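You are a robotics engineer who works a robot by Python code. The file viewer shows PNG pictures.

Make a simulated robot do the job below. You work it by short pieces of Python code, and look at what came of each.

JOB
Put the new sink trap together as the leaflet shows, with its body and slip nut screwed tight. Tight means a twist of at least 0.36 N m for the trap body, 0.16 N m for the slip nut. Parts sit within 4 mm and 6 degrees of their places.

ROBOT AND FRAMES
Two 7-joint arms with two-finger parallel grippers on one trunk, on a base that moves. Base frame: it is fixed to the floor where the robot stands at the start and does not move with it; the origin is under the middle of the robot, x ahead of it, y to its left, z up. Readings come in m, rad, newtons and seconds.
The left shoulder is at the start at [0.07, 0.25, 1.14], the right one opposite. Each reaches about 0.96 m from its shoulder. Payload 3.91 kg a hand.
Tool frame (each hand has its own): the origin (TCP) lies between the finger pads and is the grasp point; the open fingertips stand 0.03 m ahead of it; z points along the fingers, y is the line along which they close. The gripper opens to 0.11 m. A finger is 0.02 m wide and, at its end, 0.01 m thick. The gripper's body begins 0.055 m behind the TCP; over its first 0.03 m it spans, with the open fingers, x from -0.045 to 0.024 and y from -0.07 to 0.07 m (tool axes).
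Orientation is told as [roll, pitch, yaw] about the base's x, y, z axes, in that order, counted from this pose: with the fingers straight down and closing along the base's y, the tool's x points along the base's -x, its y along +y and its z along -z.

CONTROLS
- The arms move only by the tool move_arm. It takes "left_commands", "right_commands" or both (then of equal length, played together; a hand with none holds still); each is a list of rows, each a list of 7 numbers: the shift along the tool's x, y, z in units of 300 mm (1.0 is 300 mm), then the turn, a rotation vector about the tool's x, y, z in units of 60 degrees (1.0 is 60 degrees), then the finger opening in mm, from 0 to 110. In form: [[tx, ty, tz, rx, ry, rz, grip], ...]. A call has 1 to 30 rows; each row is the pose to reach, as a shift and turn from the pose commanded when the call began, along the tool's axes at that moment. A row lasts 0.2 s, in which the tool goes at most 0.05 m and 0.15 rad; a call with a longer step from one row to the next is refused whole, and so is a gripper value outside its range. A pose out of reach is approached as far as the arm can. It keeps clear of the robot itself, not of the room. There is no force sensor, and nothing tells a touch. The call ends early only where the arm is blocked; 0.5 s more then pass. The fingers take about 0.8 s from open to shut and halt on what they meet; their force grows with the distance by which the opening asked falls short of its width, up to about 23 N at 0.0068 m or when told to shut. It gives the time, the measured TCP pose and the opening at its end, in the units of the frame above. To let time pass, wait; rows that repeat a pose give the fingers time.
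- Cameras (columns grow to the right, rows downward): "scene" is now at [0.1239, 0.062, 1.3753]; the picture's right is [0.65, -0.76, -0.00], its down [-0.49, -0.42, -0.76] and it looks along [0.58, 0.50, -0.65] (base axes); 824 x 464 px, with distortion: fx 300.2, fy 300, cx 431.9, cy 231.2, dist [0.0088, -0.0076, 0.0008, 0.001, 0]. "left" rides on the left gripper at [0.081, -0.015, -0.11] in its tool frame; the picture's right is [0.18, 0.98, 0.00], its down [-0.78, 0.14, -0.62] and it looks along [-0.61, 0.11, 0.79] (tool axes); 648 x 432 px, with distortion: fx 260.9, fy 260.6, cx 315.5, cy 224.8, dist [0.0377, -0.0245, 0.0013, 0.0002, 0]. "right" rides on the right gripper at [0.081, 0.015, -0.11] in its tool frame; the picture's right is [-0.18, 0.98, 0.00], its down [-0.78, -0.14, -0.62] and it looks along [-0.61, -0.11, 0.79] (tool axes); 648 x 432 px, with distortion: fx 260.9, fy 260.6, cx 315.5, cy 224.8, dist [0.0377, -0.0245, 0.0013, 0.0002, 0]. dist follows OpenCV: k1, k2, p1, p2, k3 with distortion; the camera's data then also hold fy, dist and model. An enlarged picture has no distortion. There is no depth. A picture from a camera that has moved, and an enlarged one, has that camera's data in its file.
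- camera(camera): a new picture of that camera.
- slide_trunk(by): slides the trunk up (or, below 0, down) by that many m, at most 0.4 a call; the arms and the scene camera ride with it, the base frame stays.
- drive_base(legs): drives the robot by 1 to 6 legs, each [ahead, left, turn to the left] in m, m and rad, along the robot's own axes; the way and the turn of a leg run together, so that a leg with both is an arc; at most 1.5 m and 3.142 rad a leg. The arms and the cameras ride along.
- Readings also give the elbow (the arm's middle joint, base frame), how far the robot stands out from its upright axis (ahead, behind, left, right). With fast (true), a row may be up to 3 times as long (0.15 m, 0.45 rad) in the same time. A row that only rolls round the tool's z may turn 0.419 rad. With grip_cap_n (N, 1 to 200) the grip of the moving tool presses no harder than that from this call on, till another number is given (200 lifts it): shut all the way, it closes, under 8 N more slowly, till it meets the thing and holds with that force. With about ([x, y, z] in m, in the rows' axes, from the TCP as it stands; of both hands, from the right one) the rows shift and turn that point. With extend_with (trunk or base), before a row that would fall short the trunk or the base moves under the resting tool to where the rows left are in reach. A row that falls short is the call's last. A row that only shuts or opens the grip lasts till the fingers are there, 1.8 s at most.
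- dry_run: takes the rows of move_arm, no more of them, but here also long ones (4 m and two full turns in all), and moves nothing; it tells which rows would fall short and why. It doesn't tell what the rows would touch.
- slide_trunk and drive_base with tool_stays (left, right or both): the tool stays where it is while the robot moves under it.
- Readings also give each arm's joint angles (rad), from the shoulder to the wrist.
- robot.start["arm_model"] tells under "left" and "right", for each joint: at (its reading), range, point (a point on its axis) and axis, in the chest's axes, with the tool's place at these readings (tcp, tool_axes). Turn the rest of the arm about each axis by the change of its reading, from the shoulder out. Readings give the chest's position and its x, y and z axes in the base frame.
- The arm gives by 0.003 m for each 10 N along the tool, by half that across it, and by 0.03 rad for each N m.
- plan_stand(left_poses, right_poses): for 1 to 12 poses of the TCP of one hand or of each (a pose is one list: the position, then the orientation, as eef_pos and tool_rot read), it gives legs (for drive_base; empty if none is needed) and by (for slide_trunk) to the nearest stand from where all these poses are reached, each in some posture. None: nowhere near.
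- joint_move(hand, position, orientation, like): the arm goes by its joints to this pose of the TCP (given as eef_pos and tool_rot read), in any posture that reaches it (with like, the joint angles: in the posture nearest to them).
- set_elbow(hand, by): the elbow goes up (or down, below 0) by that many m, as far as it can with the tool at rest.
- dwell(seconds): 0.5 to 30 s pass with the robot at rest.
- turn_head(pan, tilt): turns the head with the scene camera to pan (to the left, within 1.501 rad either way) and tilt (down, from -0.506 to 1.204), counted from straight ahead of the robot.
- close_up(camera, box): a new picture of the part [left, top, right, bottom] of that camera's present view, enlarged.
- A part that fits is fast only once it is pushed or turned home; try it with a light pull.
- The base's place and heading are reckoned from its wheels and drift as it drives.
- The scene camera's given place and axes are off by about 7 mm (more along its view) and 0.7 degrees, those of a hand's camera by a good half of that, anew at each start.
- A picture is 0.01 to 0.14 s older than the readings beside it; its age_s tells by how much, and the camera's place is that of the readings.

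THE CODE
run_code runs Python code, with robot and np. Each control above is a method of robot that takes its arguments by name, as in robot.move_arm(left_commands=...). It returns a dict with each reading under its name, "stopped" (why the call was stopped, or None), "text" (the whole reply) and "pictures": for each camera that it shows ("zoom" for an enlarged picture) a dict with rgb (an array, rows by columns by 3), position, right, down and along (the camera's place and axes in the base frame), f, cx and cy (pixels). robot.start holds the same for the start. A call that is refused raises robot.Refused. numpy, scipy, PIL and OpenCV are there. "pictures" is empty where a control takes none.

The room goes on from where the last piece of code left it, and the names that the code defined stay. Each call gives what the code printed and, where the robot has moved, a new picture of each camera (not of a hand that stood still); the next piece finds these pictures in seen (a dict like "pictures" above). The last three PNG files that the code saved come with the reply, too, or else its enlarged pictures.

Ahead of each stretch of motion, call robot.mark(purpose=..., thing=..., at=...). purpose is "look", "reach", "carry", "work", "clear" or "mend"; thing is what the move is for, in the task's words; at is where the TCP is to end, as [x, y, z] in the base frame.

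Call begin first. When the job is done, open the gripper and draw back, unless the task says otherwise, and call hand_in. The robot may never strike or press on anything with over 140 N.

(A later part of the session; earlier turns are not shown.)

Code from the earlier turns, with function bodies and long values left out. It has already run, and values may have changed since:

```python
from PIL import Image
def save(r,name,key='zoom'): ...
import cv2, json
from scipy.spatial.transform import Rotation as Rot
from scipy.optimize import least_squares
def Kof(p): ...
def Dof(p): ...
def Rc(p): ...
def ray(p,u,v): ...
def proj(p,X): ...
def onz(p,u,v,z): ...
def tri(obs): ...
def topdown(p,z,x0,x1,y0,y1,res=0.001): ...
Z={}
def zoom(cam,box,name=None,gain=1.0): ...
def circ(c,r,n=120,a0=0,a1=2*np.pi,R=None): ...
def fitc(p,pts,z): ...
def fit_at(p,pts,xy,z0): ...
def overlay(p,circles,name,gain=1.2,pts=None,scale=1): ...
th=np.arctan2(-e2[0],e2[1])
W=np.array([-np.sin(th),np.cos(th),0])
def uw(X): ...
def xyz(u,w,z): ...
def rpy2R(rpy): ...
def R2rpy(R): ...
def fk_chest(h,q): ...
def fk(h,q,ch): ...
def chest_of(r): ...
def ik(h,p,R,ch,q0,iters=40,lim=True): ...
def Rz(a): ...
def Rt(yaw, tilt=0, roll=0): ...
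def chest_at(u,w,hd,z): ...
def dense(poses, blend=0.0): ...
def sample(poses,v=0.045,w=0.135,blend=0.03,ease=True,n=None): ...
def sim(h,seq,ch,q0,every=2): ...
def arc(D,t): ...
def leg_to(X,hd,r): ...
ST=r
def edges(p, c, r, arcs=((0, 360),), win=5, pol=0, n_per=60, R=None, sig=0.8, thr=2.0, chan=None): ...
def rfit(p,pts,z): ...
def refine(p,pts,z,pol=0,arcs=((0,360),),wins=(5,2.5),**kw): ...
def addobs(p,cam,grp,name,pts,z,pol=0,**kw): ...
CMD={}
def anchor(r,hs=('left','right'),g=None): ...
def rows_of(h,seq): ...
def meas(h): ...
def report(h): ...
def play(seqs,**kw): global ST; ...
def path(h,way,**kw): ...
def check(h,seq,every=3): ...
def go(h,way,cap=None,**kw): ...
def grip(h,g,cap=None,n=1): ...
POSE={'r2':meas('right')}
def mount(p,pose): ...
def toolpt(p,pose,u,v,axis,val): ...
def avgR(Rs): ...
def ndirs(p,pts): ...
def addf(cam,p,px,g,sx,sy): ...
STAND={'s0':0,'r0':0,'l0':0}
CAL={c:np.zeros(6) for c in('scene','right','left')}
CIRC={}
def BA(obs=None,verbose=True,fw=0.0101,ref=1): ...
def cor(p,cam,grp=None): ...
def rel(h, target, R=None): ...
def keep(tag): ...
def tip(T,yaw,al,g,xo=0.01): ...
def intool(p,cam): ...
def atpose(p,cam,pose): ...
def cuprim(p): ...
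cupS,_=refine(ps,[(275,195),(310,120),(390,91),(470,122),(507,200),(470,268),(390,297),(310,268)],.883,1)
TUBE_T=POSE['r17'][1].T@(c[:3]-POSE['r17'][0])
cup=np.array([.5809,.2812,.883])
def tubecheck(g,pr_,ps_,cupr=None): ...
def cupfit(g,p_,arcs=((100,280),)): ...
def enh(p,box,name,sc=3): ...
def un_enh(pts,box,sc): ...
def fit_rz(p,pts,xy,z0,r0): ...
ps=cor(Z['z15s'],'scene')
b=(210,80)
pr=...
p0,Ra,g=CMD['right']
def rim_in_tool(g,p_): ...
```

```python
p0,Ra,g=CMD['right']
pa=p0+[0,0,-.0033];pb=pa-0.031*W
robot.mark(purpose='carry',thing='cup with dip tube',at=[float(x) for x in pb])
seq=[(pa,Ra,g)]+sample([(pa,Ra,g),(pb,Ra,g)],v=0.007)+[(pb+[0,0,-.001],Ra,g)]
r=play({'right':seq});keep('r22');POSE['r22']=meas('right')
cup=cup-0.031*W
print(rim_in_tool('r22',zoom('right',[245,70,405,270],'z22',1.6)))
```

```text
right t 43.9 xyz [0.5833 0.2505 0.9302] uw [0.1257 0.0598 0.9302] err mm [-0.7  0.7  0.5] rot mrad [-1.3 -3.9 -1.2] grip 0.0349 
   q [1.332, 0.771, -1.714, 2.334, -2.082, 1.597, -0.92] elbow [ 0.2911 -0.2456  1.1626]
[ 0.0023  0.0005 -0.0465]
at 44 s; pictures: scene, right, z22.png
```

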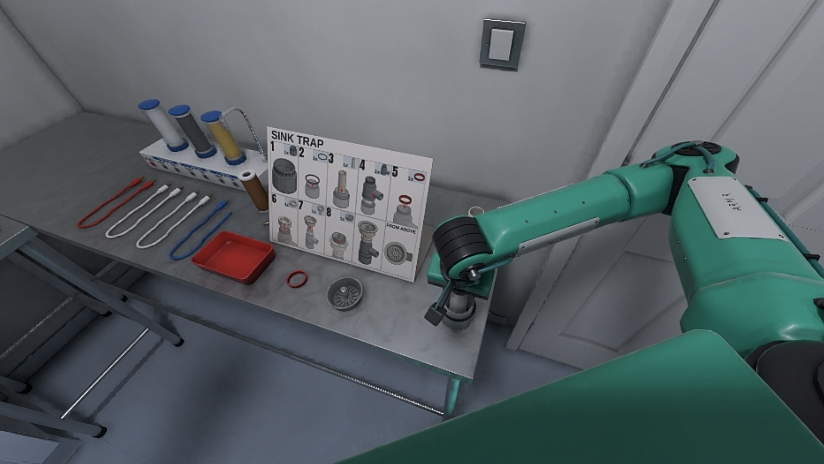

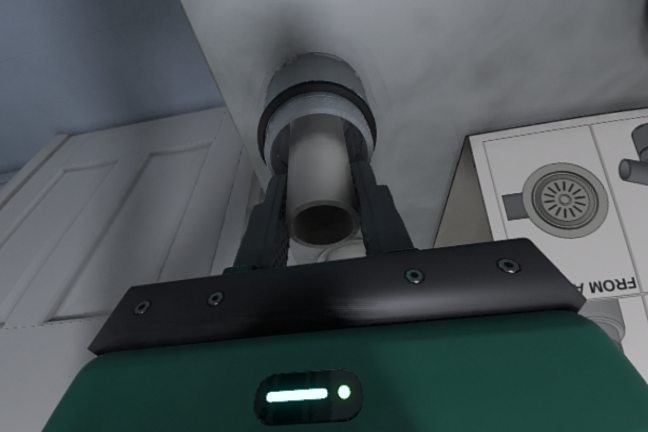

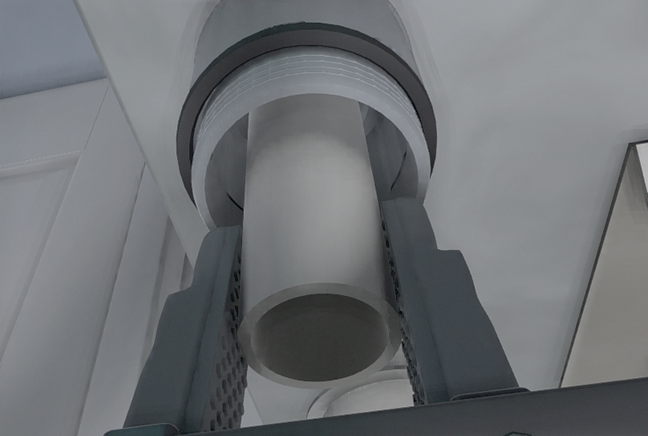

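```python
pb5=atpose(Z['z5_body'],'right',POSE['r5']);pb2=cor(Z['z2_body'],'right','r2')
X,e=tri([(pb5,115,228),(pb2,151,110)]);print('outlet mouth',X,uw(X),e)
for z in(.918,.922,.926):print('top',fitc(pb2,[(330,279),(309,330),(320,365),(350,385),(390,389)],z))
bb=fitc(pb2,[(255,92),(290,72),(330,66),(375,75),(410,105),(208,222)],.8185);print('base',bb,uw(bb[:3]),'outlet len',np.linalg.norm(X[:2]-bb[:2]))
print('collar top',fit_rz(pb5,[(228,160),(290,130),(370,112),(430,112),(462,122)],bb[:2],.84,.04))
print('shoulder',fit_rz(pb2,[(323,187),(280,225),(261,275),(275,315),(300,338)],bb[:2],.89,.035))
ch2=chest_at(-0.325,0.12,-15,1.36)
qr=ST['right_joint angles'];p0,Ra,_=fk('right',qr,ch2);print('right after drive',uw(p0))
HOLD=(xyz(.128,.045,.843),Rt(90,90),100)
way=[(p0,Ra,60),(xyz(.128,-.08,.90),Rt(90,75),100),(xyz(.128,-.04,.843),Rt(90,90),100),HOLD]
q=sim('right',sample(way),ch2,qr,3)
ql=ST['left_joint angles'];p0,Ra,_=fk('left',ql,ch2);print('left after drive',uw(p0))
for q0 in([1.5,.5,-1.5,1.1,1.7,-1.5,0],[1.5,.5,1.5,1.1,1.7,-1.5,0],[1.5,.5,1.5,1.1,-1.7,1.5,0],[1.5,.5,1.9,1.1,1.3,-1.5,0]):
  for yaw in(0,-45,-90):
    q,e=ik('left',xyz(.43,.394,.935),Rt(yaw),ch2,q0,80);pts=fk('left',q,ch2)[2];print(yaw,np.round(q,2),'%.4f'%e,uw(pts[3]))
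```

```text
outlet mouth [0.8509 0.5533 0.8634] [0.4442 0.3087 0.8634] [np.float64(0.0001266070312816088), np.float64(0.00012660703128177268)]
top [0.824  0.6341 0.918  0.0281 0.0001]
top [0.8238 0.6309 0.922  0.0277 0.0001]
top [0.8236 0.6277 0.926  0.0273 0.0001]
base [0.8254 0.6325 0.8185 0.0402 0.0002] [0.4335 0.3912 0.8185] outlet len 0.0832362929986675
collar top (array([0.8353, 0.037 ]), np.float64(0.0008156677326460818))
shoulder (array([0.8859, 0.0329]), np.float64(0.0005249399489878626))
right after drive [ 0.0194 -0.1498  1.0578]
0 [ 0.023 -0.147  1.052] q [ 1.32  0.78 -1.73  2.35 -2.15  1.55 -0.98] elbow [-0.118 -0.475  1.284] 
3 [ 0.04  -0.137  1.028] q [ 1.27  0.86 -1.81  2.36 -2.45  1.27 -1.23] elbow [-0.148 -0.489  1.274] 
6 [ 0.056 -0.126  1.004] q [ 1.21  0.93 -1.88  2.31 -2.7   0.91 -1.48] elbow [-0.179 -0.501  1.266] 
9 [ 0.073 -0.115  0.98 ] q [ 1.15  0.97 -1.91  2.18 -2.85  0.49 -1.72] elbow [-0.197 -0.505  1.256] 
12 [ 0.09  -0.105  0.956] q [ 1.13  0.93 -1.94  1.99 -2.85  0.06 -2.02] elbow [-0.186 -0.498  1.245] 
15 [ 0.106 -0.094  0.932] q [ 1.2   0.79 -2.09  1.74 -2.85 -0.37 -2.24] elbow [-0.136 -0.474  1.246] 
18 [ 0.123 -0.083  0.908] q [ 1.25  0.6  -2.23  1.46 -2.85 -0.78 -2.45] elbow [-0.073 -0.427  1.241] 
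21 [ 0.128 -0.02   0.844] q [ 0.98  0.35 -2.13  1.03 -2.79 -1.16 -2.6 ] elbow [-0.058 -0.338  1.138] 
23 [0.128 0.045 0.843] q [ 0.95  0.27 -2.11  1.04 -2.77 -1.07 -2.61] elbow [-0.047 -0.307  1.126] 
left after drive [0.1874 0.5186 1.3501]
0 [ 1.23  0.86 -1.65  1.13  1.51 -1.18  0.55] 0.0000 [0.1291 0.5558 1.2685]
-45 [ 1.22  0.86 -1.63  1.13  1.5  -1.18 -0.23] 0.0000 [0.1283 0.5561 1.2666]
-90 [ 1.22  0.86 -1.62  1.13  1.5  -1.19 -1.02] 0.0000 [0.1279 0.5563 1.2655]
0 [ 1.6  -0.04  2.4   1.13  1.11  0.86  2.5 ] 0.0000 [0.1894 0.2361 1.3585]
-45 [ 1.6  -0.04  2.4   1.13  1.11  0.86  1.71] 0.0000 [0.1895 0.2364 1.3587]
-90 [ 1.6  -0.04  2.4   1.13  1.11  0.86  0.93] 0.0000 [0.1894 0.2362 1.3585]
0 [ 1.66  0.04  2.56  1.13 -2.24 -0.78 -0.57] 0.0000 [0.1954 0.2632 1.3803]
-45 [ 0.61  0.41 -0.05  1.13 -2.78  1.76  2.49] 0.0000 [0.0654 0.4351 1.0729]
-90 [ 0.61  0.39 -0.02  1.13 -2.8   1.77  1.69] 0.0000 [0.0652 0.4302 1.0711]
0 [ 1.6  -0.04  2.39  1.13  1.12  0.87  2.5 ] 0.0000 [0.1891 0.2351 1.3575]
-45 [ 1.59 -0.05  2.38  1.13  1.12  0.87  1.71] 0.0000 [0.1889 0.2345 1.3569]
-90 [ 1.6  -0.04  2.4   1.13  1.11  0.86  0.93] 0.0000 [0.1895 0.2365 1.3588]
at 44 s; pictures: none, as the robot has not moved
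```

```python
robot.mark(purpose='clear',thing='dip tube',at=[.583,.25,1.05])
r=grip('right',64,cap=200)
r=robot.slide_trunk(by=0.12);ST=r
zoom('right',[250,30,380,150],'z23',1.6);POSE['r23']=meas('right')
leg=leg_to(xyz(-0.325,0.12,0),th+np.radians(-15),ST);print(leg)
robot.mark(purpose='reach',thing='trap body',at=[.825,.632,.935])
r=robot.drive_base(legs=[leg]);print(r['stopped'])
r=robot.turn_head(pan=0.3,tilt=0.9);print(r['text']);ST=r;anchor(ST);keep('s2')
```

```text
right t 44.6 xyz [0.5837 0.2518 0.9286] uw [0.1263 0.0611 0.9286] err mm [-0.3  2.  -1.1] rot mrad [-2.2 -4.  -1.4] grip 0.0641 
   q [1.33, 0.771, -1.714, 2.332, -2.084, 1.597, -0.92] elbow [ 0.2932 -0.2479  1.1605]
[0.009441904928889262, 0.1641018225556456, -0.8839785660192501]
None
clock: 50.7
left_eef_pos: [0.557, 0.723, 1.3406]
left_tool_rot: [0.0, 0.0, -0.059]
left_grip_width: 0.1101
left_joint angles: [0.07, 1.587, 0.415, 1.977, 1.792, -2.005, 0.459]
left_elbow: [0.2551, 0.8698, 1.369]
right_eef_pos: [0.5254, 0.0321, 1.0491]
right_tool_rot: [-0.003, -0.213, -0.682]
right_grip_width: 0.0641
right_joint angles: [1.34, 0.771, -1.73, 2.332, -2.082, 1.588, -0.915]
right_elbow: [0.4612, -0.3056, 1.2848]
trunk travel left (down, up): [-0.791, 0.149]
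robot x, y, heading: [0.1306, 0.2285, -0.062]
stands out: [0.454, 0.29, 0.72, 0.587]
chest position: [0.1323, 0.2269, 1.3556]
chest axes: [[0.9983, -0.0587, -0.0027], [0.0587, 0.9983, -0.001], [0.0028, 0.0009, 1.0]]
head pan, tilt: [0.302, 0.902]
at 51 s; pictures: scene, right, left, z23.png
```

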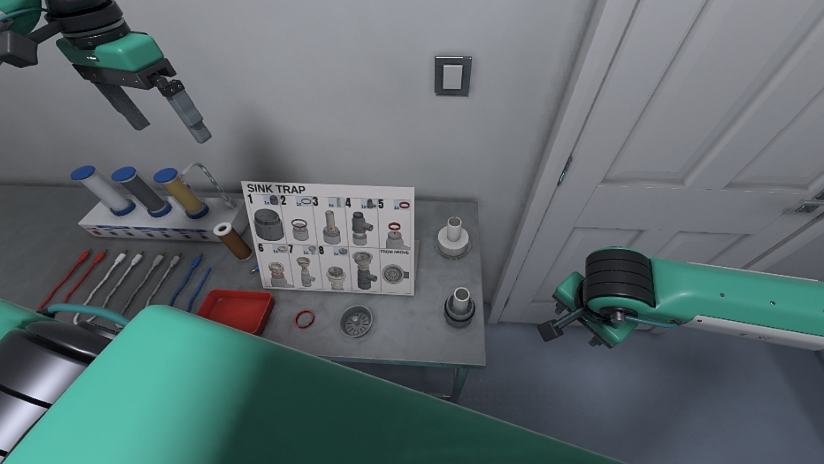

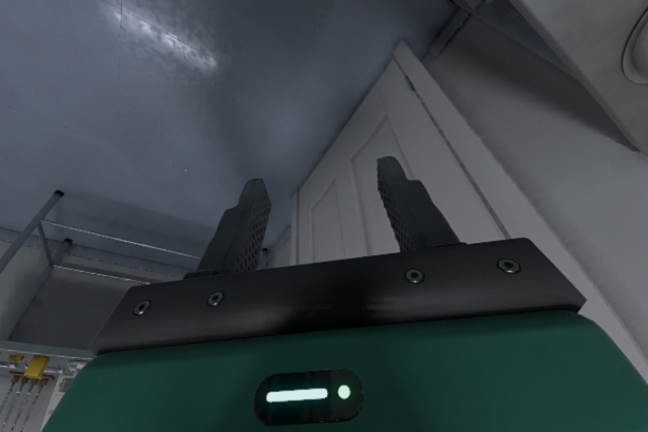

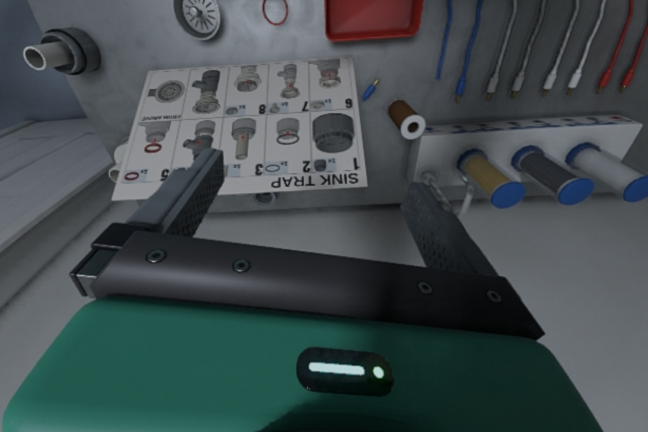

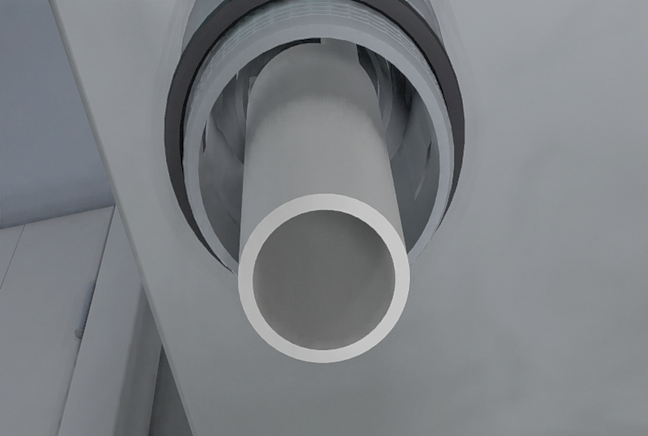

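```python
POSE['l2']=meas('left')
zoom('left',[175,135,245,205],'zl_f1',1.8)
zoom('left',[385,170,455,240],'zl_f2',1.8)
zoom('left',[15,15,115,90],'zl_cup',1.6)
```

```text
at 51 s; pictures: zl_f1.png, zl_f2.png, zl_cup.png
```

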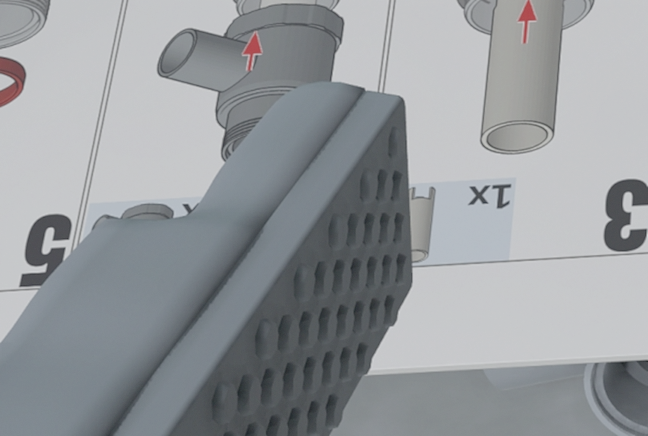

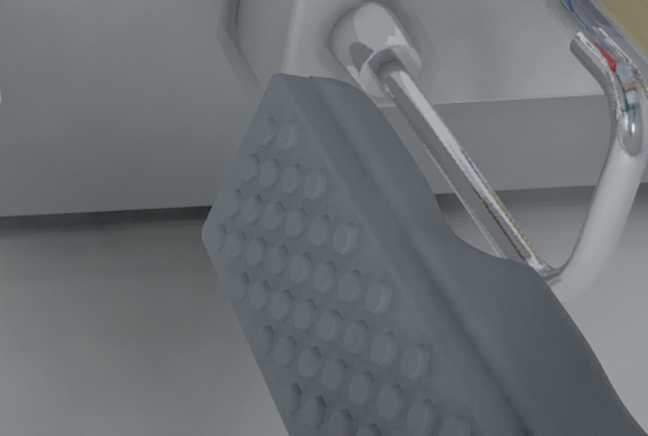

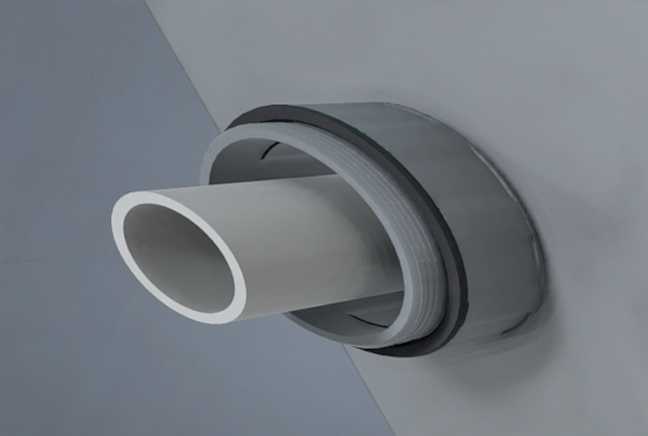

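```python
zoom('left',[225,150,425,235],'zl_back',1.7)
zoom('scene',[405,205,505,340],'zs2_parts',1.3)
zoom('scene',[285,295,385,345],'zs2_front',1.3)
```

```text
at 51 s; pictures: zl_back.png, zs2_parts.png, zs2_front.png
```

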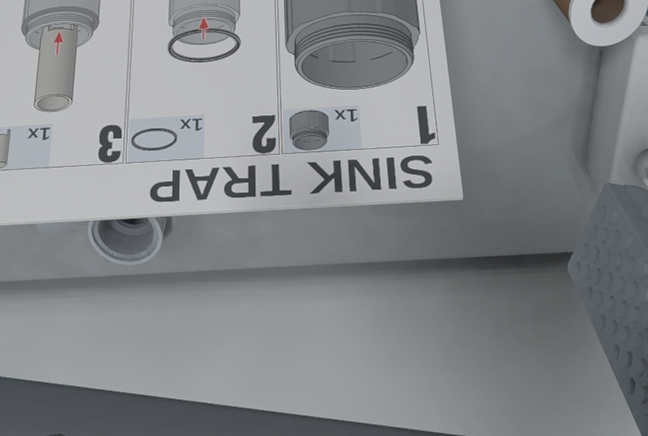

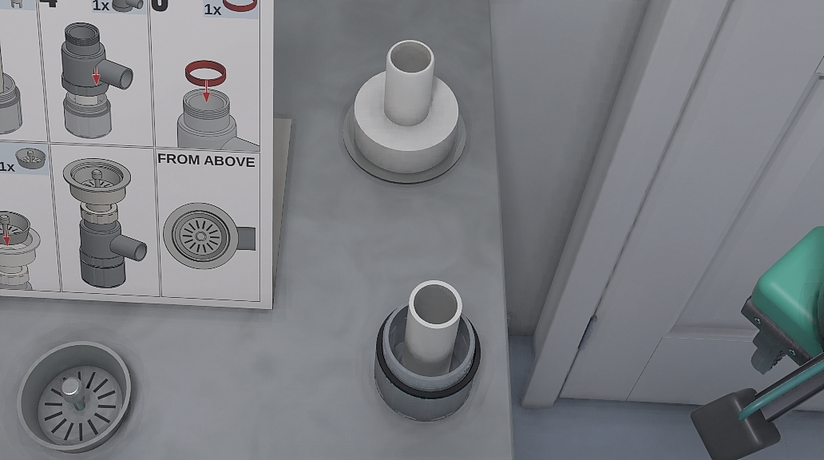

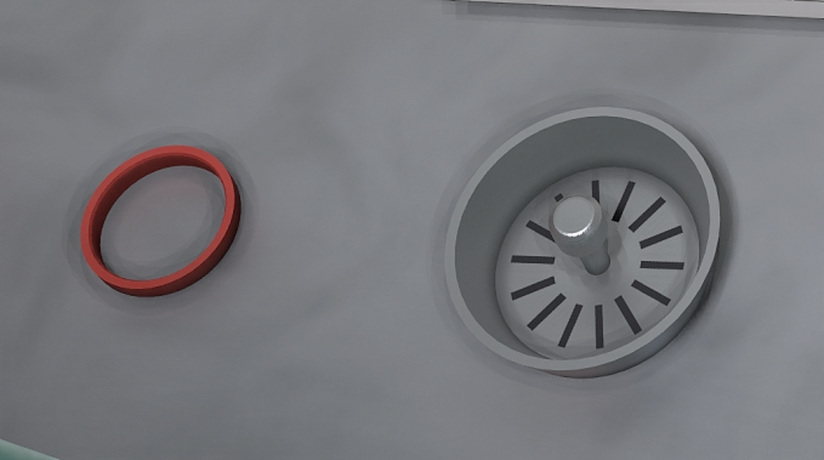

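```python
for px,sx in(((402,96),1),((412,283),-1)): addf('left',Z['zl_f1'],px,.1101,sx,-1)
for px,sx in(((275,73),1),((201,234),-1)): addf('left',Z['zl_f2'],px,.1101,sx,1)
STAND.update(s2=2,l2=2)
p=Z['zl_cup']
addobs(p,'left','l2','tube2',[(111,222),(140,191),(215,228),(246,295),(215,323),(150,288)],.936,-1,wins=(4,2))
addobs(p,'left','l2','cup2_in',[(210,175),(255,137),(340,175),(404,285),(365,333),(300,312)],.883,1,wins=(4,2))
p=Z['zs2_parts']
addobs(p,'scene','s2','tube2',[(409,303),(435,280),(462,304),(436,329)],.936,-1,wins=(3,2))
addobs(p,'scene','s2','cup2_in',[(389,335),(400,310),(462,315),(470,340),(455,368),(430,377),(400,363)],.883,1,wins=(3,2),arcs=((60,300),))
addobs(p,'scene','s2','tail_in',[(390,56),(409,42),(430,57),(410,71)],.924,1,wins=(2,1.5))
addobs(p,'scene','s2','bowl',[(354,108),(375,78),(440,79),(459,110),(440,142),(407,151),(370,139)],.854,-1,wins=(3,2))
p=Z['zs2_front']
addobs(p,'scene','s2','str_in',[(456,255),(500,163),(610,115),(690,155),(711,215),(660,320),(560,361),(485,330)],.844,1,wins=(3,2))
p=Z['z23']
addobs(p,'right','r23','tube2',[(238,280),(263,220),(324,193),(385,218),(410,278),(385,338),(324,363),(263,338)],.936,-1,wins=(3,2))
addobs(p,'right','r23','cup2_in',[(198,160),(235,75),(320,38),(405,73),(442,160),(425,222),(215,225)],.883,1,wins=(3,2),arcs=((70,310),))
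addobs(Z['z15'],'right','r15','tube_top',[(224,325),(250,272),(313,251),(375,268),(402,325),(375,378),(313,397),(250,378)],.931,-1,wins=(3,2))
addobs(Z['z10'],'right','r10','cup_top_in',[(200,205),(230,278),(320,318),(410,283),(447,205)],.883,0,arcs=((-30,140),),wins=(3,2))
p=zoom('left',[165,0,300,50],'zl_front',1.6)
CIRC.update(tube2=[.586,.251,.936,.018],cup2_in=[.586,.251,.883,.0294])
BA(ref=2)
```

```text
l2 tube2 [0.5773 0.2486 0.936  0.0181 0.    ] 59
l2 cup2_in [0.5766 0.249  0.883  0.0296 0.0001] 46
s2 tube2 [0.5839 0.2524 0.936  0.0179 0.    ] 51
s2 cup2_in [0.5834 0.2528 0.883  0.0293 0.    ] 36
s2 tail_in [0.8051 0.3128 0.924  0.0166 0.0001] 60
s2 bowl [0.805  0.3126 0.854  0.0458 0.0001] 48
s2 str_in [0.4956 0.4985 0.844  0.0383 0.    ] 58
r23 tube2 [0.5788 0.2558 0.936  0.0184 0.    ] 57
r23 cup2_in [0.5781 0.2565 0.883  0.03   0.    ] 37
r15 tube_top [0.9313 0.3126 0.931  0.0187 0.    ] 58
r10 cup_top_in [0.5764 0.2802 0.883  0.0308 0.    ] 25
s1 tube_top rms mm 0.04
s1 tail_in rms mm 0.06
s1 bowl rms mm 0.06
s1 cup_top_in rms mm 0.04
s1 str_in rms mm 0.05
r1 tube_top rms mm 0.03
r1 tail_in rms mm 0.05
r1 bowl rms mm 0.04
r1 str_in rms mm 0.02
r2 oring_o rms mm 0.05
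r2 oring_i rms mm 0.10
r2 tube_top rms mm 0.02
r3 oring_o rms mm 0.14
r3 oring_i rms mm 0.12
s0 cup_top_in rms mm 0.02
r0 cup_top_in rms mm 0.03
s0 bowl rms mm 0.06
s0 tube_top rms mm 0.06
s0 tail_in rms mm 0.07
l2 tube2 rms mm 0.03
l2 cup2_in rms mm 0.05
s2 tube2 rms mm 0.03
s2 cup2_in rms mm 0.05
s2 tail_in rms mm 0.16
s2 bowl rms mm 0.07
s2 str_in rms mm 0.04
r23 tube2 rms mm 0.01
r23 cup2_in rms mm 0.03
r15 tube_top rms mm 0.02
r10 cup_top_in rms mm 0.03
finger [-0.16  0.24  0.03]
finger [ 0.01 -0.62 -0.27]
finger [ 0.07  0.22 -0.03]
finger [ 0.22 -0.24  0.21]
finger [-0.12  0.51  0.09]
finger [ 0.06 -0.62 -0.14]
finger [ 0.03  0.4  -0.19]
finger [ 0.04 -0.53  0.29]
scene [ 0.0016  0.0017 -0.0012  0.0046  0.0009  0.0043]
right [-0.0034  0.0021  0.0097 -0.0021 -0.0025 -0.0014]
left [-0.0012  0.0037  0.0046 -0.0071  0.0005  0.002 ]
{0: array([ 0.0007, -0.0024, -0.0009]), 1: array([ 0.0003, -0.0012, -0.0006])}
bowl [0.808  0.3106 0.8547 0.0459] +- [1.5 1.5 1.  0.1]
cup2_in [0.5855 0.2514 0.8828 0.0295] +- [1.3 1.3 1.4 0.1]
cup_top_in [0.5832 0.2796 0.884  0.0294] +- [1.4 1.4 1.1 0.1]
oring_i [0.8676 0.4522 0.819  0.0334] +- [1.5 1.7 2.5 0.3]
oring_o [0.8674 0.452  0.8209 0.0383] +- [1.5 1.7 2.4 0.3]
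str_in [0.4988 0.4984 0.8435 0.0384] +- [1.5 1.5 1.9 0.1]
tail_in [0.808  0.3106 0.9247 0.0168] +- [1.4 1.5 0.8 0.1]
tube2 [0.5858 0.2509 0.9357 0.018 ] +- [1.3 1.3 1.2 0.1]
tube_top [0.9365 0.3084 0.9315 0.0179] +- [1.5 1.7 0.9 0.1]
sd right [0.0003 0.0003 0.0005 0.0016 0.0018 0.0018] left [0.0005 0.0006 0.0005 0.0034 0.0027 0.0026]
at 51 s; pictures: zl_front.png
```

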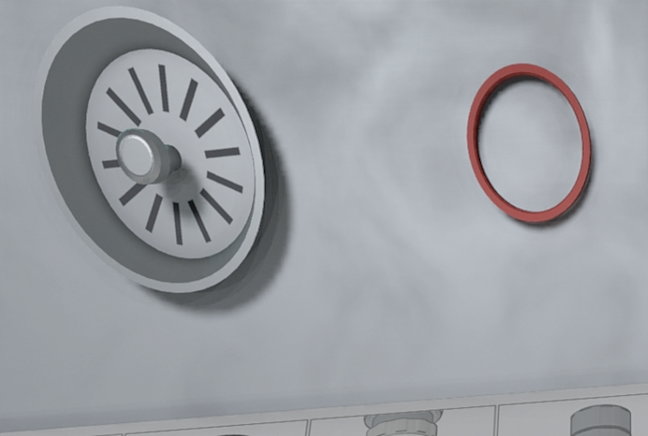

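```python
addobs(Z['zl_front'],'left','l2','str_in',[(42,110),(60,38),(115,16),(200,62),(255,185),(235,258),(180,283),(90,230)],.844,1,wins=(3,2))
BA(ref=2,verbose=False,fw=0.0096);print(CAL)
cup=np.array(CIRC['cup2_in'][:3]);cu=uw(cup);print(cu)
ch=chest_of(ST)
def wp(u,w,z,R,g): return (xyz(u,w,z)+0.19*R[:,2],R,g)
p0,Ra,g=CMD['right'];print('wrist',uw(p0-0.19*Ra[:,2]))
RH=Rt(90,90)
way=[wp(.06,-.20,1.16,Rt(-5,8),80),wp(.12,-.24,1.03,Rt(60,30),100),wp(cu[0],-.245,.88,Rt(90,78),104),(xyz(cu[0],-.035,.843),RH,104)]
seqR=path('right',way,blend=0.05,w=0.14)
q=check('right',seqR,2)
ql=np.array(ST['left_joint angles'])
PL=xyz(.36,.385,1.2)
qg,e=ik('left',PL,Rt(55),ch,[1.6,0.9,-1.7,1.4,1.5,-1.4,1.5],80);print(qg,e)
for t in np.linspace(0,1,9):
    p_,R_,pts=fk('left',ql+(qg-ql)*t,ch);print(np.round(t,2),uw(p_),uw(pts[3]),np.round(np.degrees(R2rpy(R_))))
q=sim('left',sample([(PL,Rt(55),90),(xyz(.433,.39,1.15),Rt(55),90),(xyz(.433,.39,.93),Rt(55),90)]),ch,qg)
```

```text
l2 str_in [0.4893 0.4974 0.844  0.0385 0.0001] 54
{'scene': array([ 0.0017,  0.0017, -0.0012,  0.0046,  0.0007,  0.0041]), 'right': array([-0.0034,  0.0022,  0.0099, -0.0019, -0.0025, -0.0015]), 'left': array([-0.0013,  0.0038,  0.0048, -0.0065,  0.0008,  0.0018])}
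[0.1281 0.0605 0.883 ]
wrist [ 0.0033 -0.1133  1.2348]
0 [ 0.036 -0.151  1.04 ] q [ 1.34  0.79 -1.75  2.3  -2.1   1.54 -1.04] elbow [-0.103 -0.472  1.284] 
2 [ 0.056 -0.171  1.013] q [ 1.34  0.84 -1.8   2.22 -2.12  1.39 -1.4 ] elbow [-0.12  -0.483  1.286] 
4 [ 0.075 -0.191  0.986] q [ 1.34  0.86 -1.85  2.13 -2.11  1.25 -1.76] elbow [-0.13  -0.489  1.288] 
6 [ 0.095 -0.197  0.961] q [ 1.33  0.86 -1.88  2.04 -2.11  1.1  -2.08] elbow [-0.131 -0.488  1.284] 
8 [ 0.113 -0.187  0.936] q [ 1.3   0.84 -1.91  1.97 -2.15  0.93 -2.33] elbow [-0.127 -0.484  1.275] 
10 [ 0.132 -0.177  0.912] q [ 1.28  0.81 -1.95  1.89 -2.12  0.75 -2.63] elbow [-0.119 -0.478  1.267] 
12 [ 0.15  -0.167  0.888] q [ 1.29  0.76 -2.01  1.77 -1.99  0.56 -2.99] elbow [-0.103 -0.466  1.263] 
14 [ 0.164 -0.153  0.866] q [ 1.56  0.49 -2.56  1.67 -1.89  0.03 -2.99] elbow [-0.014 -0.401  1.336] ERR 0.010
16 [ 0.155 -0.127  0.858] q [ 1.45  0.53 -2.48  1.56 -2.74 -0.27 -2.33] elbow [-0.026 -0.41   1.298] 
18 [ 0.144 -0.1    0.851] q [ 1.3   0.54 -2.36  1.44 -2.78 -0.53 -2.44] elbow [-0.041 -0.411  1.25 ] 
20 [ 0.134 -0.073  0.844] q [ 1.17  0.5  -2.27  1.29 -2.81 -0.82 -2.54] elbow [-0.045 -0.392  1.204] 
22 [ 0.128 -0.043  0.842] q [ 1.03  0.42 -2.18  1.1  -2.78 -1.11 -2.61] elbow [-0.05  -0.36   1.154] 
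23 [ 0.128 -0.035  0.843] q [ 0.99  0.4  -2.15  1.06 -2.76 -1.18 -2.62] elbow [-0.052 -0.35   1.142] 
24 rows; right hand would fall short: row 15, 16, 17 (row 15: joint 3, 7 at its end (1 is at the shoulder); short by 0.007 m and 0.07 rad; another posture of the arm reaches the last pose; with extend_with the robot looks for a place from which the rows are in reach)
[ 1.6998  1.085  -1.6614  1.6188  1.6329 -1.5914  1.7341] 3.2158983988210144e-07
0.0 [0.1825 0.5274 1.3425] [-0.0854  0.7277  1.3724] [ 0. -0. -3.]
0.12 [0.2007 0.5272 1.3097] [-0.0796  0.7262  1.347 ] [-5.  1.  8.]
0.25 [0.2219 0.5158 1.2776] [-0.0651  0.7202  1.3251] [-8.  3. 18.]
0.38 [0.245  0.4945 1.249 ] [-0.0435  0.7102  1.3097] [-10.   6.  26.]
0.5 [0.2688 0.4665 1.2257] [-0.0169  0.6969  1.303 ] [-10.   9.  34.]
0.62 [0.292  0.4364 1.2088] [0.012  0.6811 1.3066] [-8. 10. 41.]
0.75 [0.3146 0.4093 1.1984] [0.04   0.6638 1.3211] [-5.  9. 49.]
0.88 [0.3369 0.3906 1.1951] [0.0642 0.6462 1.3463] [-2.  6. 57.]
1.0 [0.36  0.385 1.2  ] [0.0816 0.6293 1.3811] [-0. -0. 66.]
0 [0.384 0.387 1.183] q [ 1.67  1.04 -1.67  1.53  1.62 -1.56  1.68] elbow [0.094 0.617 1.377] 
2 [0.433 0.39  1.12 ] q [ 1.57  0.94 -1.7   1.31  1.6  -1.45  1.57] elbow [0.121 0.585 1.354] 
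4 [0.433 0.39  1.036] q [ 1.45  0.91 -1.73  1.26  1.58 -1.31  1.56] elbow [0.127 0.575 1.322] 
6 [0.433 0.39  0.951] q [ 1.32  0.84 -1.75  1.15  1.57 -1.17  1.52] elbow [0.134 0.556 1.284] 
7 [0.433 0.39  0.93 ] q [ 1.29  0.82 -1.75  1.11  1.57 -1.14  1.51] elbow [0.136 0.549 1.274]
at 51 s; pictures: scene
```

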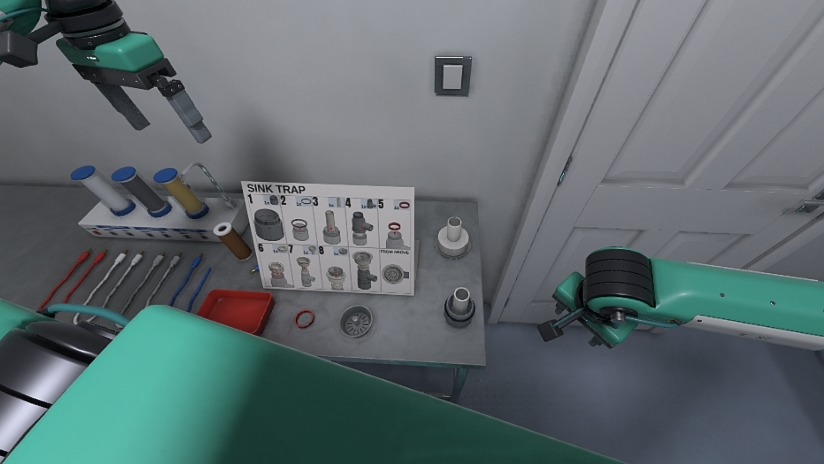

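```python
qr=np.array(ST['right_joint angles'])
PR=xyz(cu[0],-.075,.875)
for q0 in([1.1,.5,-1.9,1.2,0.3,1.1,0.4],[1.1,.5,-2.1,1.2,-2.75,-1.1,-2.6]):
    qg2,e=ik('right',PR,RH,ch,q0,80);print(qg2,e)
    for t in np.linspace(0,1,9):
        p_,R_,pts=fk('right',qr+(qg2-qr)*t,ch);print(np.round(t,2),uw(p_+.03*R_[:,2]),uw(pts[5]),uw(pts[3]))
    sim('right',sample([(PR,RH,100),(xyz(cu[0],-.03,.843),RH,100),(xyz(cu[0],.045,.843),RH,100)]),ch,qg2,2)
```

```text
[ 1.0197  0.5162 -2.0698  1.154   0.2686  1.1742  0.5947] 3.0024127122708458e-06
0.0 [ 0.03   -0.1499  1.0208] [-0.     -0.1146  1.2358] [-0.0983 -0.4686  1.2839]
0.12 [-0.0099 -0.1411  0.9783] [ 0.0363 -0.1212  1.1924] [-0.0916 -0.4603  1.2692]
0.25 [-0.044  -0.1228  0.9556] [ 0.0666 -0.1319  1.1456] [-0.0858 -0.4516  1.2543]
0.38 [-0.0627 -0.0971  0.9468] [ 0.0906 -0.1465  1.0968] [-0.081  -0.4425  1.239 ]
0.5 [-0.0603 -0.0685  0.9441] [ 0.1083 -0.1647  1.0476] [-0.0772 -0.4329  1.2235]
0.62 [-0.0357 -0.043   0.9397] [ 0.1202 -0.1861  0.9996] [-0.0743 -0.4228  1.2079]
0.75 [ 0.0081 -0.027   0.9279] [ 0.1269 -0.2104  0.954 ] [-0.0725 -0.4123  1.1922]
0.88 [ 0.0652 -0.0265  0.906 ] [ 0.1292 -0.2369  0.9122] [-0.0717 -0.4014  1.1765]
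1.0 [ 0.1281 -0.045   0.875 ] [ 0.128  -0.265   0.8751] [-0.0718 -0.3901  1.1609]
0 [ 0.128 -0.052  0.859] q [ 0.99  0.46 -2.06  1.11  0.28  1.16  0.58] elbow [-0.067 -0.372  1.146] 
2 [0.128 0.025 0.843] q [ 0.94  0.35 -2.04  1.09  0.3   1.06  0.56] elbow [-0.053 -0.329  1.122] 
3 [0.128 0.045 0.843] q [ 0.93  0.32 -2.03  1.09  0.3   1.03  0.56] elbow [-0.049 -0.319  1.118] 
[ 1.058   0.4958 -2.1518  1.1537 -2.7951 -1.187  -2.5901] 1.4533330182638236e-05
0.0 [ 0.03   -0.1499  1.0208] [-0.     -0.1146  1.2358] [-0.0983 -0.4686  1.2839]
0.12 [ 0.0857 -0.1045  0.9774] [ 0.0357 -0.1206  1.191 ] [-0.0905 -0.4598  1.2703]
0.25 [ 0.1379 -0.0688  0.9446] [ 0.0651 -0.1308  1.1428] [-0.0836 -0.4506  1.2564]
0.38 [ 0.1801 -0.0428  0.9211] [ 0.0882 -0.1451  1.0929] [-0.0775 -0.4409  1.2423]
0.5 [ 0.2067 -0.0254  0.9049] [ 0.1053 -0.1632  1.0432] [-0.0724 -0.4308  1.2279]
0.62 [ 0.2142 -0.0157  0.8935] [ 0.1169 -0.1848  0.9951] [-0.0682 -0.4202  1.2134]
0.75 [ 0.2018 -0.0143  0.8852] [ 0.1238 -0.2094  0.9503] [-0.0649 -0.4092  1.1988]
0.88 [ 0.1715 -0.0231  0.8789] [ 0.1272 -0.2364  0.9099] [-0.0626 -0.3978  1.1842]
1.0 [ 0.1281 -0.045   0.875 ] [ 0.1281 -0.265   0.875 ] [-0.0611 -0.386   1.1697]
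0 [ 0.128 -0.052  0.859] q [ 1.02  0.45 -2.14  1.11 -2.79 -1.17 -2.6 ] elbow [-0.056 -0.368  1.154] 
2 [0.128 0.025 0.843] q [ 0.97  0.33 -2.12  1.09 -2.76 -1.07 -2.63] elbow [-0.043 -0.325  1.13 ] 
3 [0.128 0.045 0.843] q [ 0.96  0.3  -2.11  1.09 -2.75 -1.04 -2.63] elbow [-0.04  -0.315  1.126]
at 51 s; pictures: none, as the robot has not moved
```

```python
def jm(h,p,R,like):
    global ST
    r=robot.joint_move(hand=h,position=[float(x) for x in p],orientation=[float(x) for x in R2rpy(R)],like=[float(x) for x in like]);ST=r
    CMD[h]=(np.array(p),R,CMD[h][2]);print(r['stopped']);report(h);return r
print(R2rpy(RH),np.abs(rpy2R(R2rpy(RH))-RH).max())
RH=Rt(90,88)
qg2,e=ik('right',PR,RH,ch,[1.1,.5,-1.9,1.2,0.3,1.1,0.4],80)
robot.mark(purpose='reach',thing='cup',at=[float(x) for x in xyz(cu[0],cu[1]-.014,.843)])
r=jm('right',PR,RH,qg2)
r=go('right',[(xyz(cu[0],-.03,.846),None,104)],v=0.025);keep('r24');POSE['r24']=meas('right')
zoom('right',[230,20,410,200],'z24',1.5)
```

```text
solution.py:74: UserWarning: Gimbal lock detected. Setting third angle to zero since it is not possible to uniquely determine all angles.
[ 1.7546 -1.5708  0.    ] 1.942890293094024e-16
None
right t 54.3 xyz [0.6109 0.1169 0.8748] uw [ 0.1284 -0.0765  0.8748] err mm [ 0.6 -1.5 -0.2] rot mrad [ 3.7  3.  -3.7] grip 0.0641 
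   q [1.004, 0.545, -2.012, 1.185, 0.194, 1.129, 0.635] elbow [-0.0807 -0.3978  1.1607]
right t 55.4 xyz [0.6015 0.1617 0.8448] uw [ 0.1274 -0.0308  0.8448] err mm [-0.6 -0.9 -1.2] rot mrad [ 5.8 -2.3 -0.6] grip 0.1037 
   q [0.953, 0.445, -2.021, 1.115, 0.229, 1.096, 0.588] elbow [-0.0688 -0.3634  1.1352]
at 55 s; pictures: scene, right, z24.png
```

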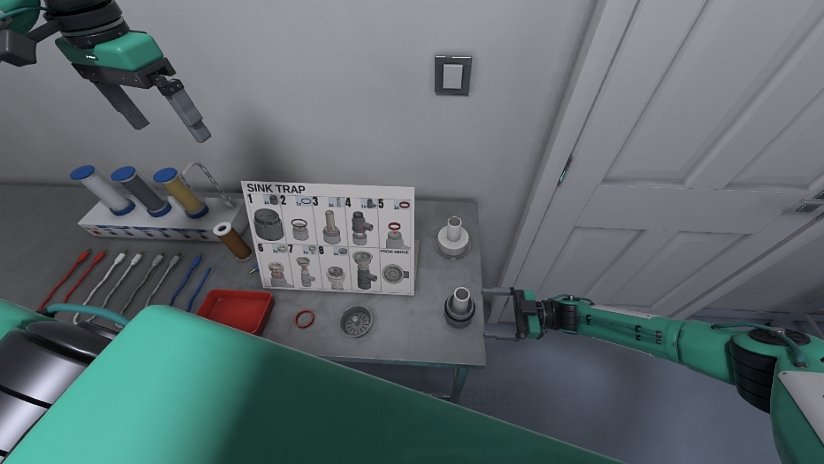

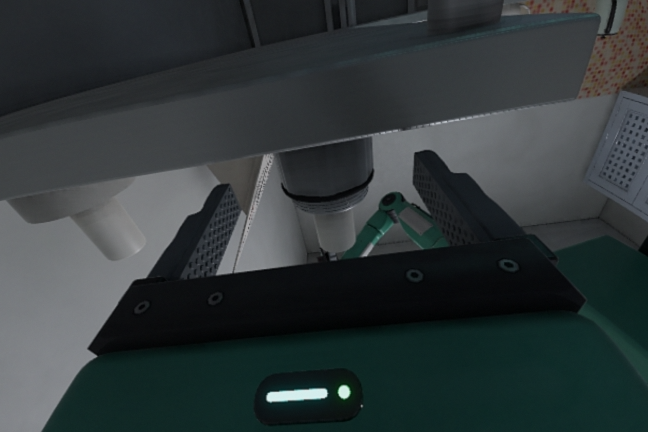

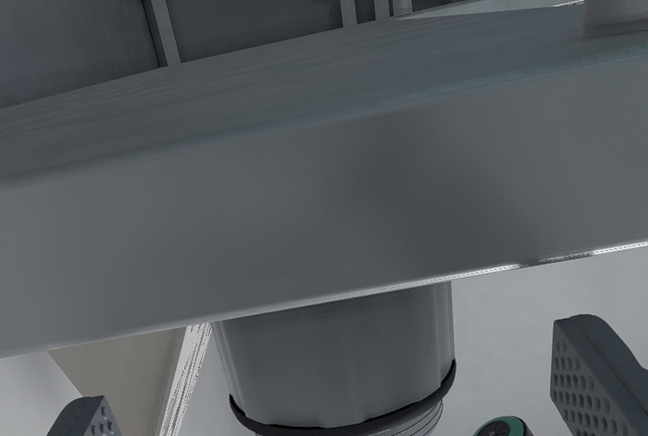

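```python
pz=atpose(Z['z23'],'right',POSE['r23']);print('edge',[uw(onz(pz,*q,.8185)) for q in((54,0),(115,203),(192,430))])
pz=cor(Z['zs2_parts'],'scene','s2');print('edge',[uw(onz(pz,*q,.8185)) for q in((489,5),(500,210),(513,455))])
RH=Rt(90,88,180)
p0,Ra,g=CMD['right']
ph=xyz(cu[0],-.06,.853)
seq=[]
n=11
for k in range(1,n+1):
    t=k/n;a=-np.pi*np.clip((k-1)/9,0,1)
    b=np.clip(min(k/2,(n-k)/2),0,1)
    seq.append((p0+(ph-p0)*b,Ra@Rz(a),g))
print(np.abs(seq[-1][1]-RH).max())
# rows that roll and shift at once keep to 0.15 rad, pure rolls may be longer
seq=[(p0+(ph-p0)*.6,Ra,g),(ph,Ra@Rz(-.1),g)]+[(ph,Ra@Rz(-a),g) for a in np.linspace(.1,np.pi-.2,8)[1:]]+[(p0+(ph-p0)*.6,Ra@Rz(-np.pi+.08),g),(p0,RH,g)]
print(ST.get('right joints allow a turn about the tool\'s z of'))
q=check('right',seq,4)
```

```text
edge [array([ 0.0953, -0.003 ,  0.8185]), array([ 0.148 , -0.0048,  0.8185]), array([ 0.2311, -0.0043,  0.8185])]
edge [array([ 0.5207, -0.0057,  0.8185]), array([ 0.2791, -0.0057,  0.8185]), array([ 0.0689, -0.0056,  0.8185])]
3.165870343657673e-16
[2.618, -4.189]
0 [ 0.128 -0.048  0.85 ] q [ 0.97  0.47 -2.03  1.11  0.22  1.12  0.61] elbow [-0.07  -0.371  1.14 ] 
4 [ 0.128 -0.06   0.853] q [ 0.84  0.52 -1.75  1.11 -0.05  1.13 -0.56] elbow [-0.108 -0.382  1.113] 
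8 [ 0.128 -0.06   0.853] q [ 0.67  0.52 -1.41  1.11 -0.38  1.16 -2.01] elbow [-0.147 -0.372  1.076] 
10 [ 0.128 -0.03   0.846] q [ 0.63  0.48 -1.37  1.11 -0.42  1.13 -2.19] elbow [-0.146 -0.355  1.063] 
11 rows; right hand would fall short: row 11 (row 11: joint 3, 7 at its end (1 is at the shoulder); short by 0.002 m and 0.454 rad; another posture of the arm reaches the last pose; with extend_with the robot looks for a place from which the rows are in reach)
at 55 s; pictures: scene
```

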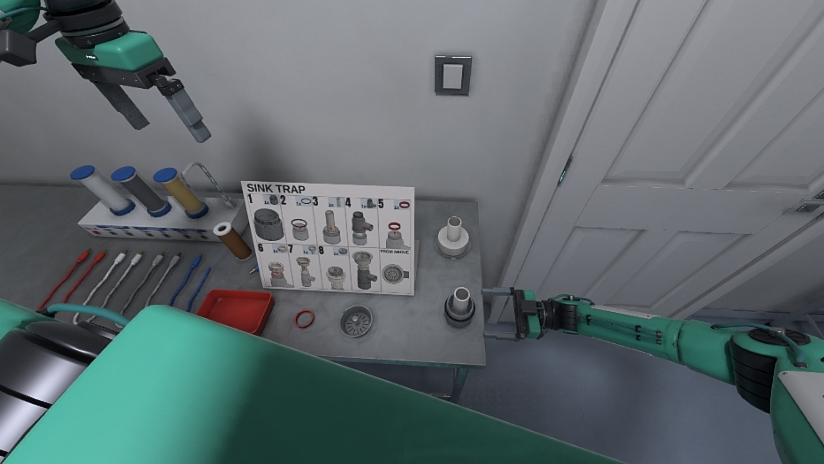

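```python
def rows_of(h,seq):
    p0,Ra,_=CMD[h];out=[];prev=np.zeros(3)
    for p,R,g in seq:
        rv=Rot.from_matrix(Ra.T@R).as_rotvec();a=np.linalg.norm(rv)
        ax=rv/a if a>1e-9 else (prev/np.linalg.norm(prev) if np.linalg.norm(prev)>0 else np.array([0,0,1.]))
        rv=min([ax*(a+2*np.pi*k) for k in(-1,0,1)],key=lambda v:np.linalg.norm(v-prev));prev=rv
        out.append([*map(float,Ra.T@(p-p0)/0.3),*map(float,rv/np.radians(60)),float(np.clip(g,0,110))])
    return out
seq[-1]=(xyz(cu[0],-.025,.845),RH,104)
t=robot.dry_run(right_commands=rows_of('right',seq))['text'];print(t)
if 'every row' in t:
    robot.mark(purpose='reach',thing='cup',at=[float(x) for x in xyz(cu[0],.043,.843)])
    r=play({'right':seq});keep('r25');POSE['r25']=meas('right')
    zoom('right',[240,80,400,220],'z25',1.5)
```

```text
every row is in reach
right t 58.0 xyz [0.5998 0.1688 0.8459] uw [ 0.127  -0.0235  0.8459] err mm [-1.4  1.3  0.9] rot mrad [-3.6 -1.7  1. ] grip 0.1037 
   q [0.618, 0.473, -1.353, 1.119, -0.447, 1.119, -2.183] elbow [-0.1497 -0.3519  1.0603]
at 58 s; pictures: scene, right, z25.png
```

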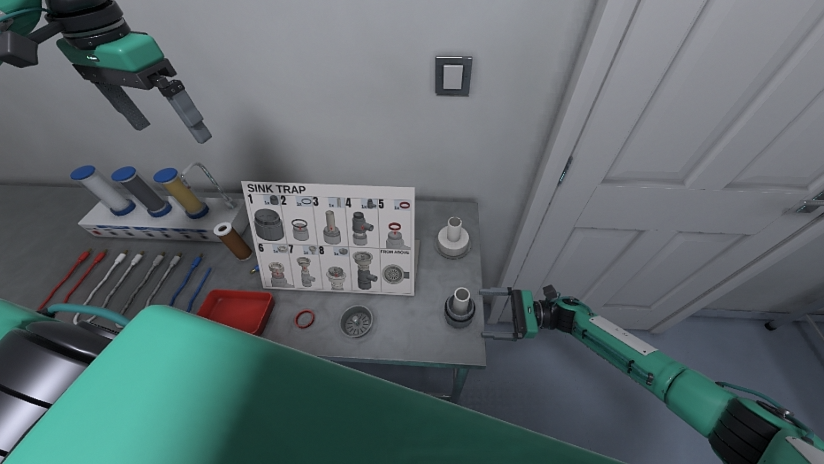

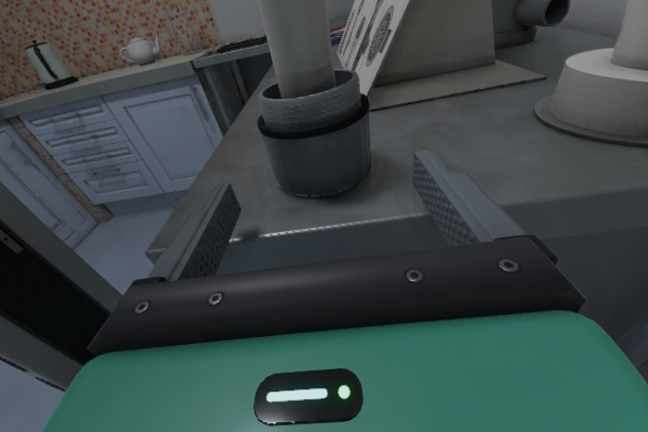

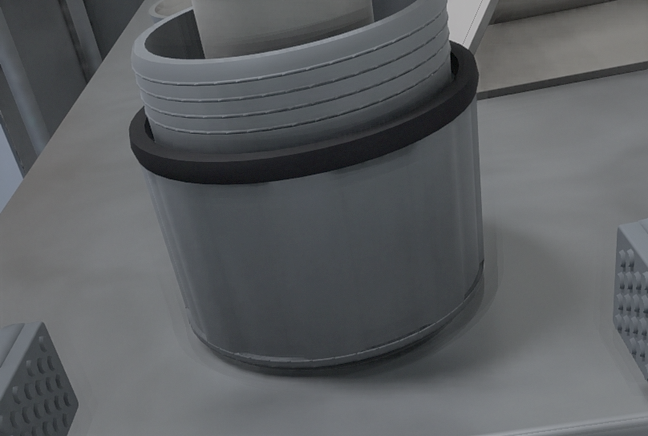

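```python
pr=atpose(Z['z25'],'right',POSE['r25'])
def sil_axis(p,L,Rr,r):
    # vertical cylinder from left/right silhouette pixels
    def f(x):
        out=[]
        for px in L+Rr:
            o,d=ray(p,*px);d2=d[:2]/np.linalg.norm(d[:2]);v=x-o[:2];out.append(abs(v[0]*d2[1]-v[1]*d2[0])-r)
        return out
    return least_squares(f,cup[:2],x_scale=1e-3).x
ax=sil_axis(pr,[(134,80),(140,92)],[(447,20),(449,45)],.032);print(ax,uw(ax))
overlay(pr,[[*cup,.0294],[*cup[:2],.8185,.036],[*cup[:2],.865,.0375]],'a.png',1.5)
tg=xyz(uw(ax)[0],.043,.8435)
r=go('right',[(rel('right',tg),None,96)],v=0.022)
zoom('right',[220,80,420,250],'z26',1.5);keep('r26');POSE['r26']=meas('right')
```

```text
[0.5839 0.2478] [0.1258 0.0571 0.8175]
right t 59.1 xyz [0.5859 0.2334 0.8407] uw [0.1251 0.0426 0.8407] err mm [-2.   0.7 -1.9] rot mrad [-4.2  2.   0.9] grip 0.0956 
   q [0.607, 0.384, -1.382, 1.129, -0.459, 1.014, -2.175] elbow [-0.1379 -0.3176  1.0482]
at 59 s; pictures: scene, right, a.png, z26.png
```

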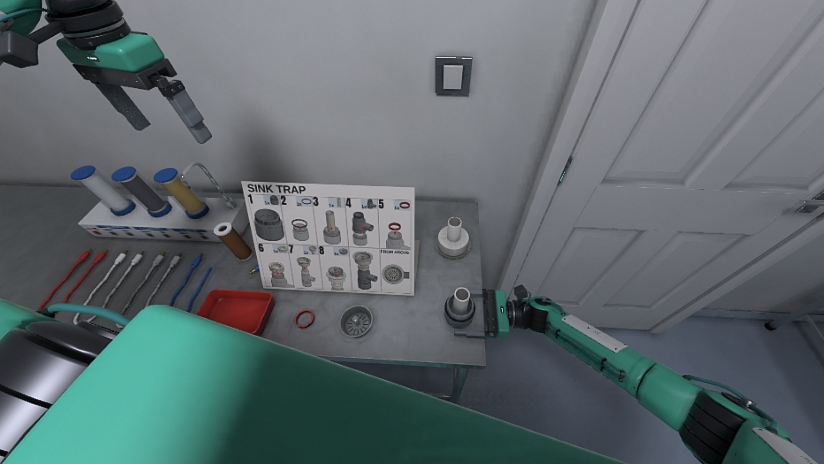

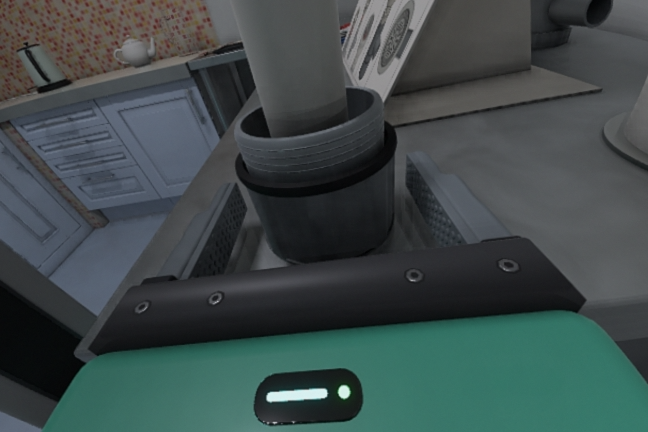

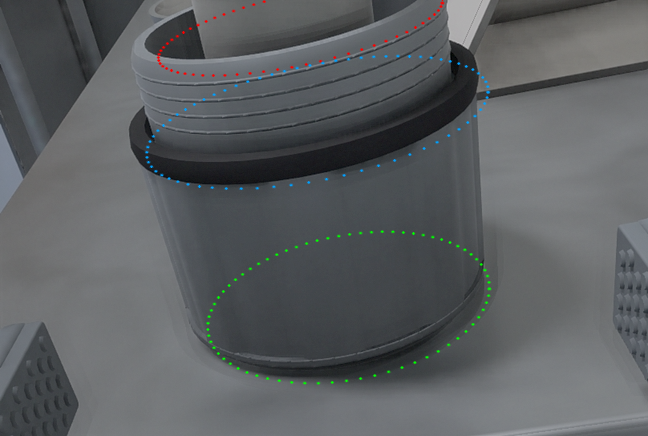

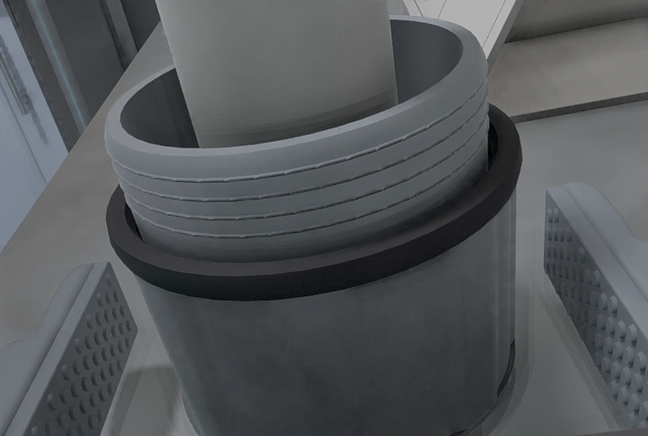

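```python
pr=atpose(Z['z26'],'right',POSE['r26'])
pts=[(120,118),(135,92),(170,69),(400,20),(440,25),(463,45),(445,78),(400,103),(300,136),(200,148),(140,140)]
def fit_cr(p,pts,r,x0):
    def f(x):
        P=proj(p,circ(x,r,720));return [np.linalg.norm(P-q,axis=1).min() for q in np.array(pts,float)]
    from scipy.spatial import cKDTree
    def f(x):
        P=proj(p,circ(x,r,361));out=[]
        for q in np.array(pts,float):
            i=np.linalg.norm(P[:-1]-q,axis=1).argmin();t=P[i+1]-P[i-1 if i else -2];t/=np.linalg.norm(t);v=q-P[i];out.append(v[0]*t[1]-v[1]*t[0])
        return out
    s_=least_squares(f,x0,x_scale=1e-3,diff_step=1e-5,loss='soft_l1');return s_.x,np.sqrt(np.mean(s_.fun**2))
c,e=fit_cr(pr,pts,.0294,cup);print(c,uw(c),e,'in tool',POSE['r26'][1].T@(c-POSE['r26'][0]))
dy=(POSE['r26'][1].T@(c-POSE['r26'][0]))[1]
p0,Ra,g=CMD['right']
if abs(dy)>0.0012: r=play({'right':[(p0+Ra[:,1]*dy,Ra,88)]})
r=grip('right',0,cap=200);keep('r27');POSE['r27']=meas('right')
zoom('right',[220,80,420,250],'z27',1.5)
```

```text
[0.5827 0.2531 0.8842] [0.1256 0.0625 0.8842] 0.5098755297070043 in tool [0.0443 0.0003 0.0182]
right t 60.3 xyz [0.5863 0.2329 0.8408] uw [0.1254 0.042  0.8408] err mm [-1.6  0.2 -1.8] rot mrad [-3.1  1.4  2.9] grip 0.0751 
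   q [0.607, 0.382, -1.381, 1.126, -0.459, 1.019, -2.176] elbow [-0.1379 -0.3176  1.0482]
at 60 s; pictures: scene, right, z27.png
```

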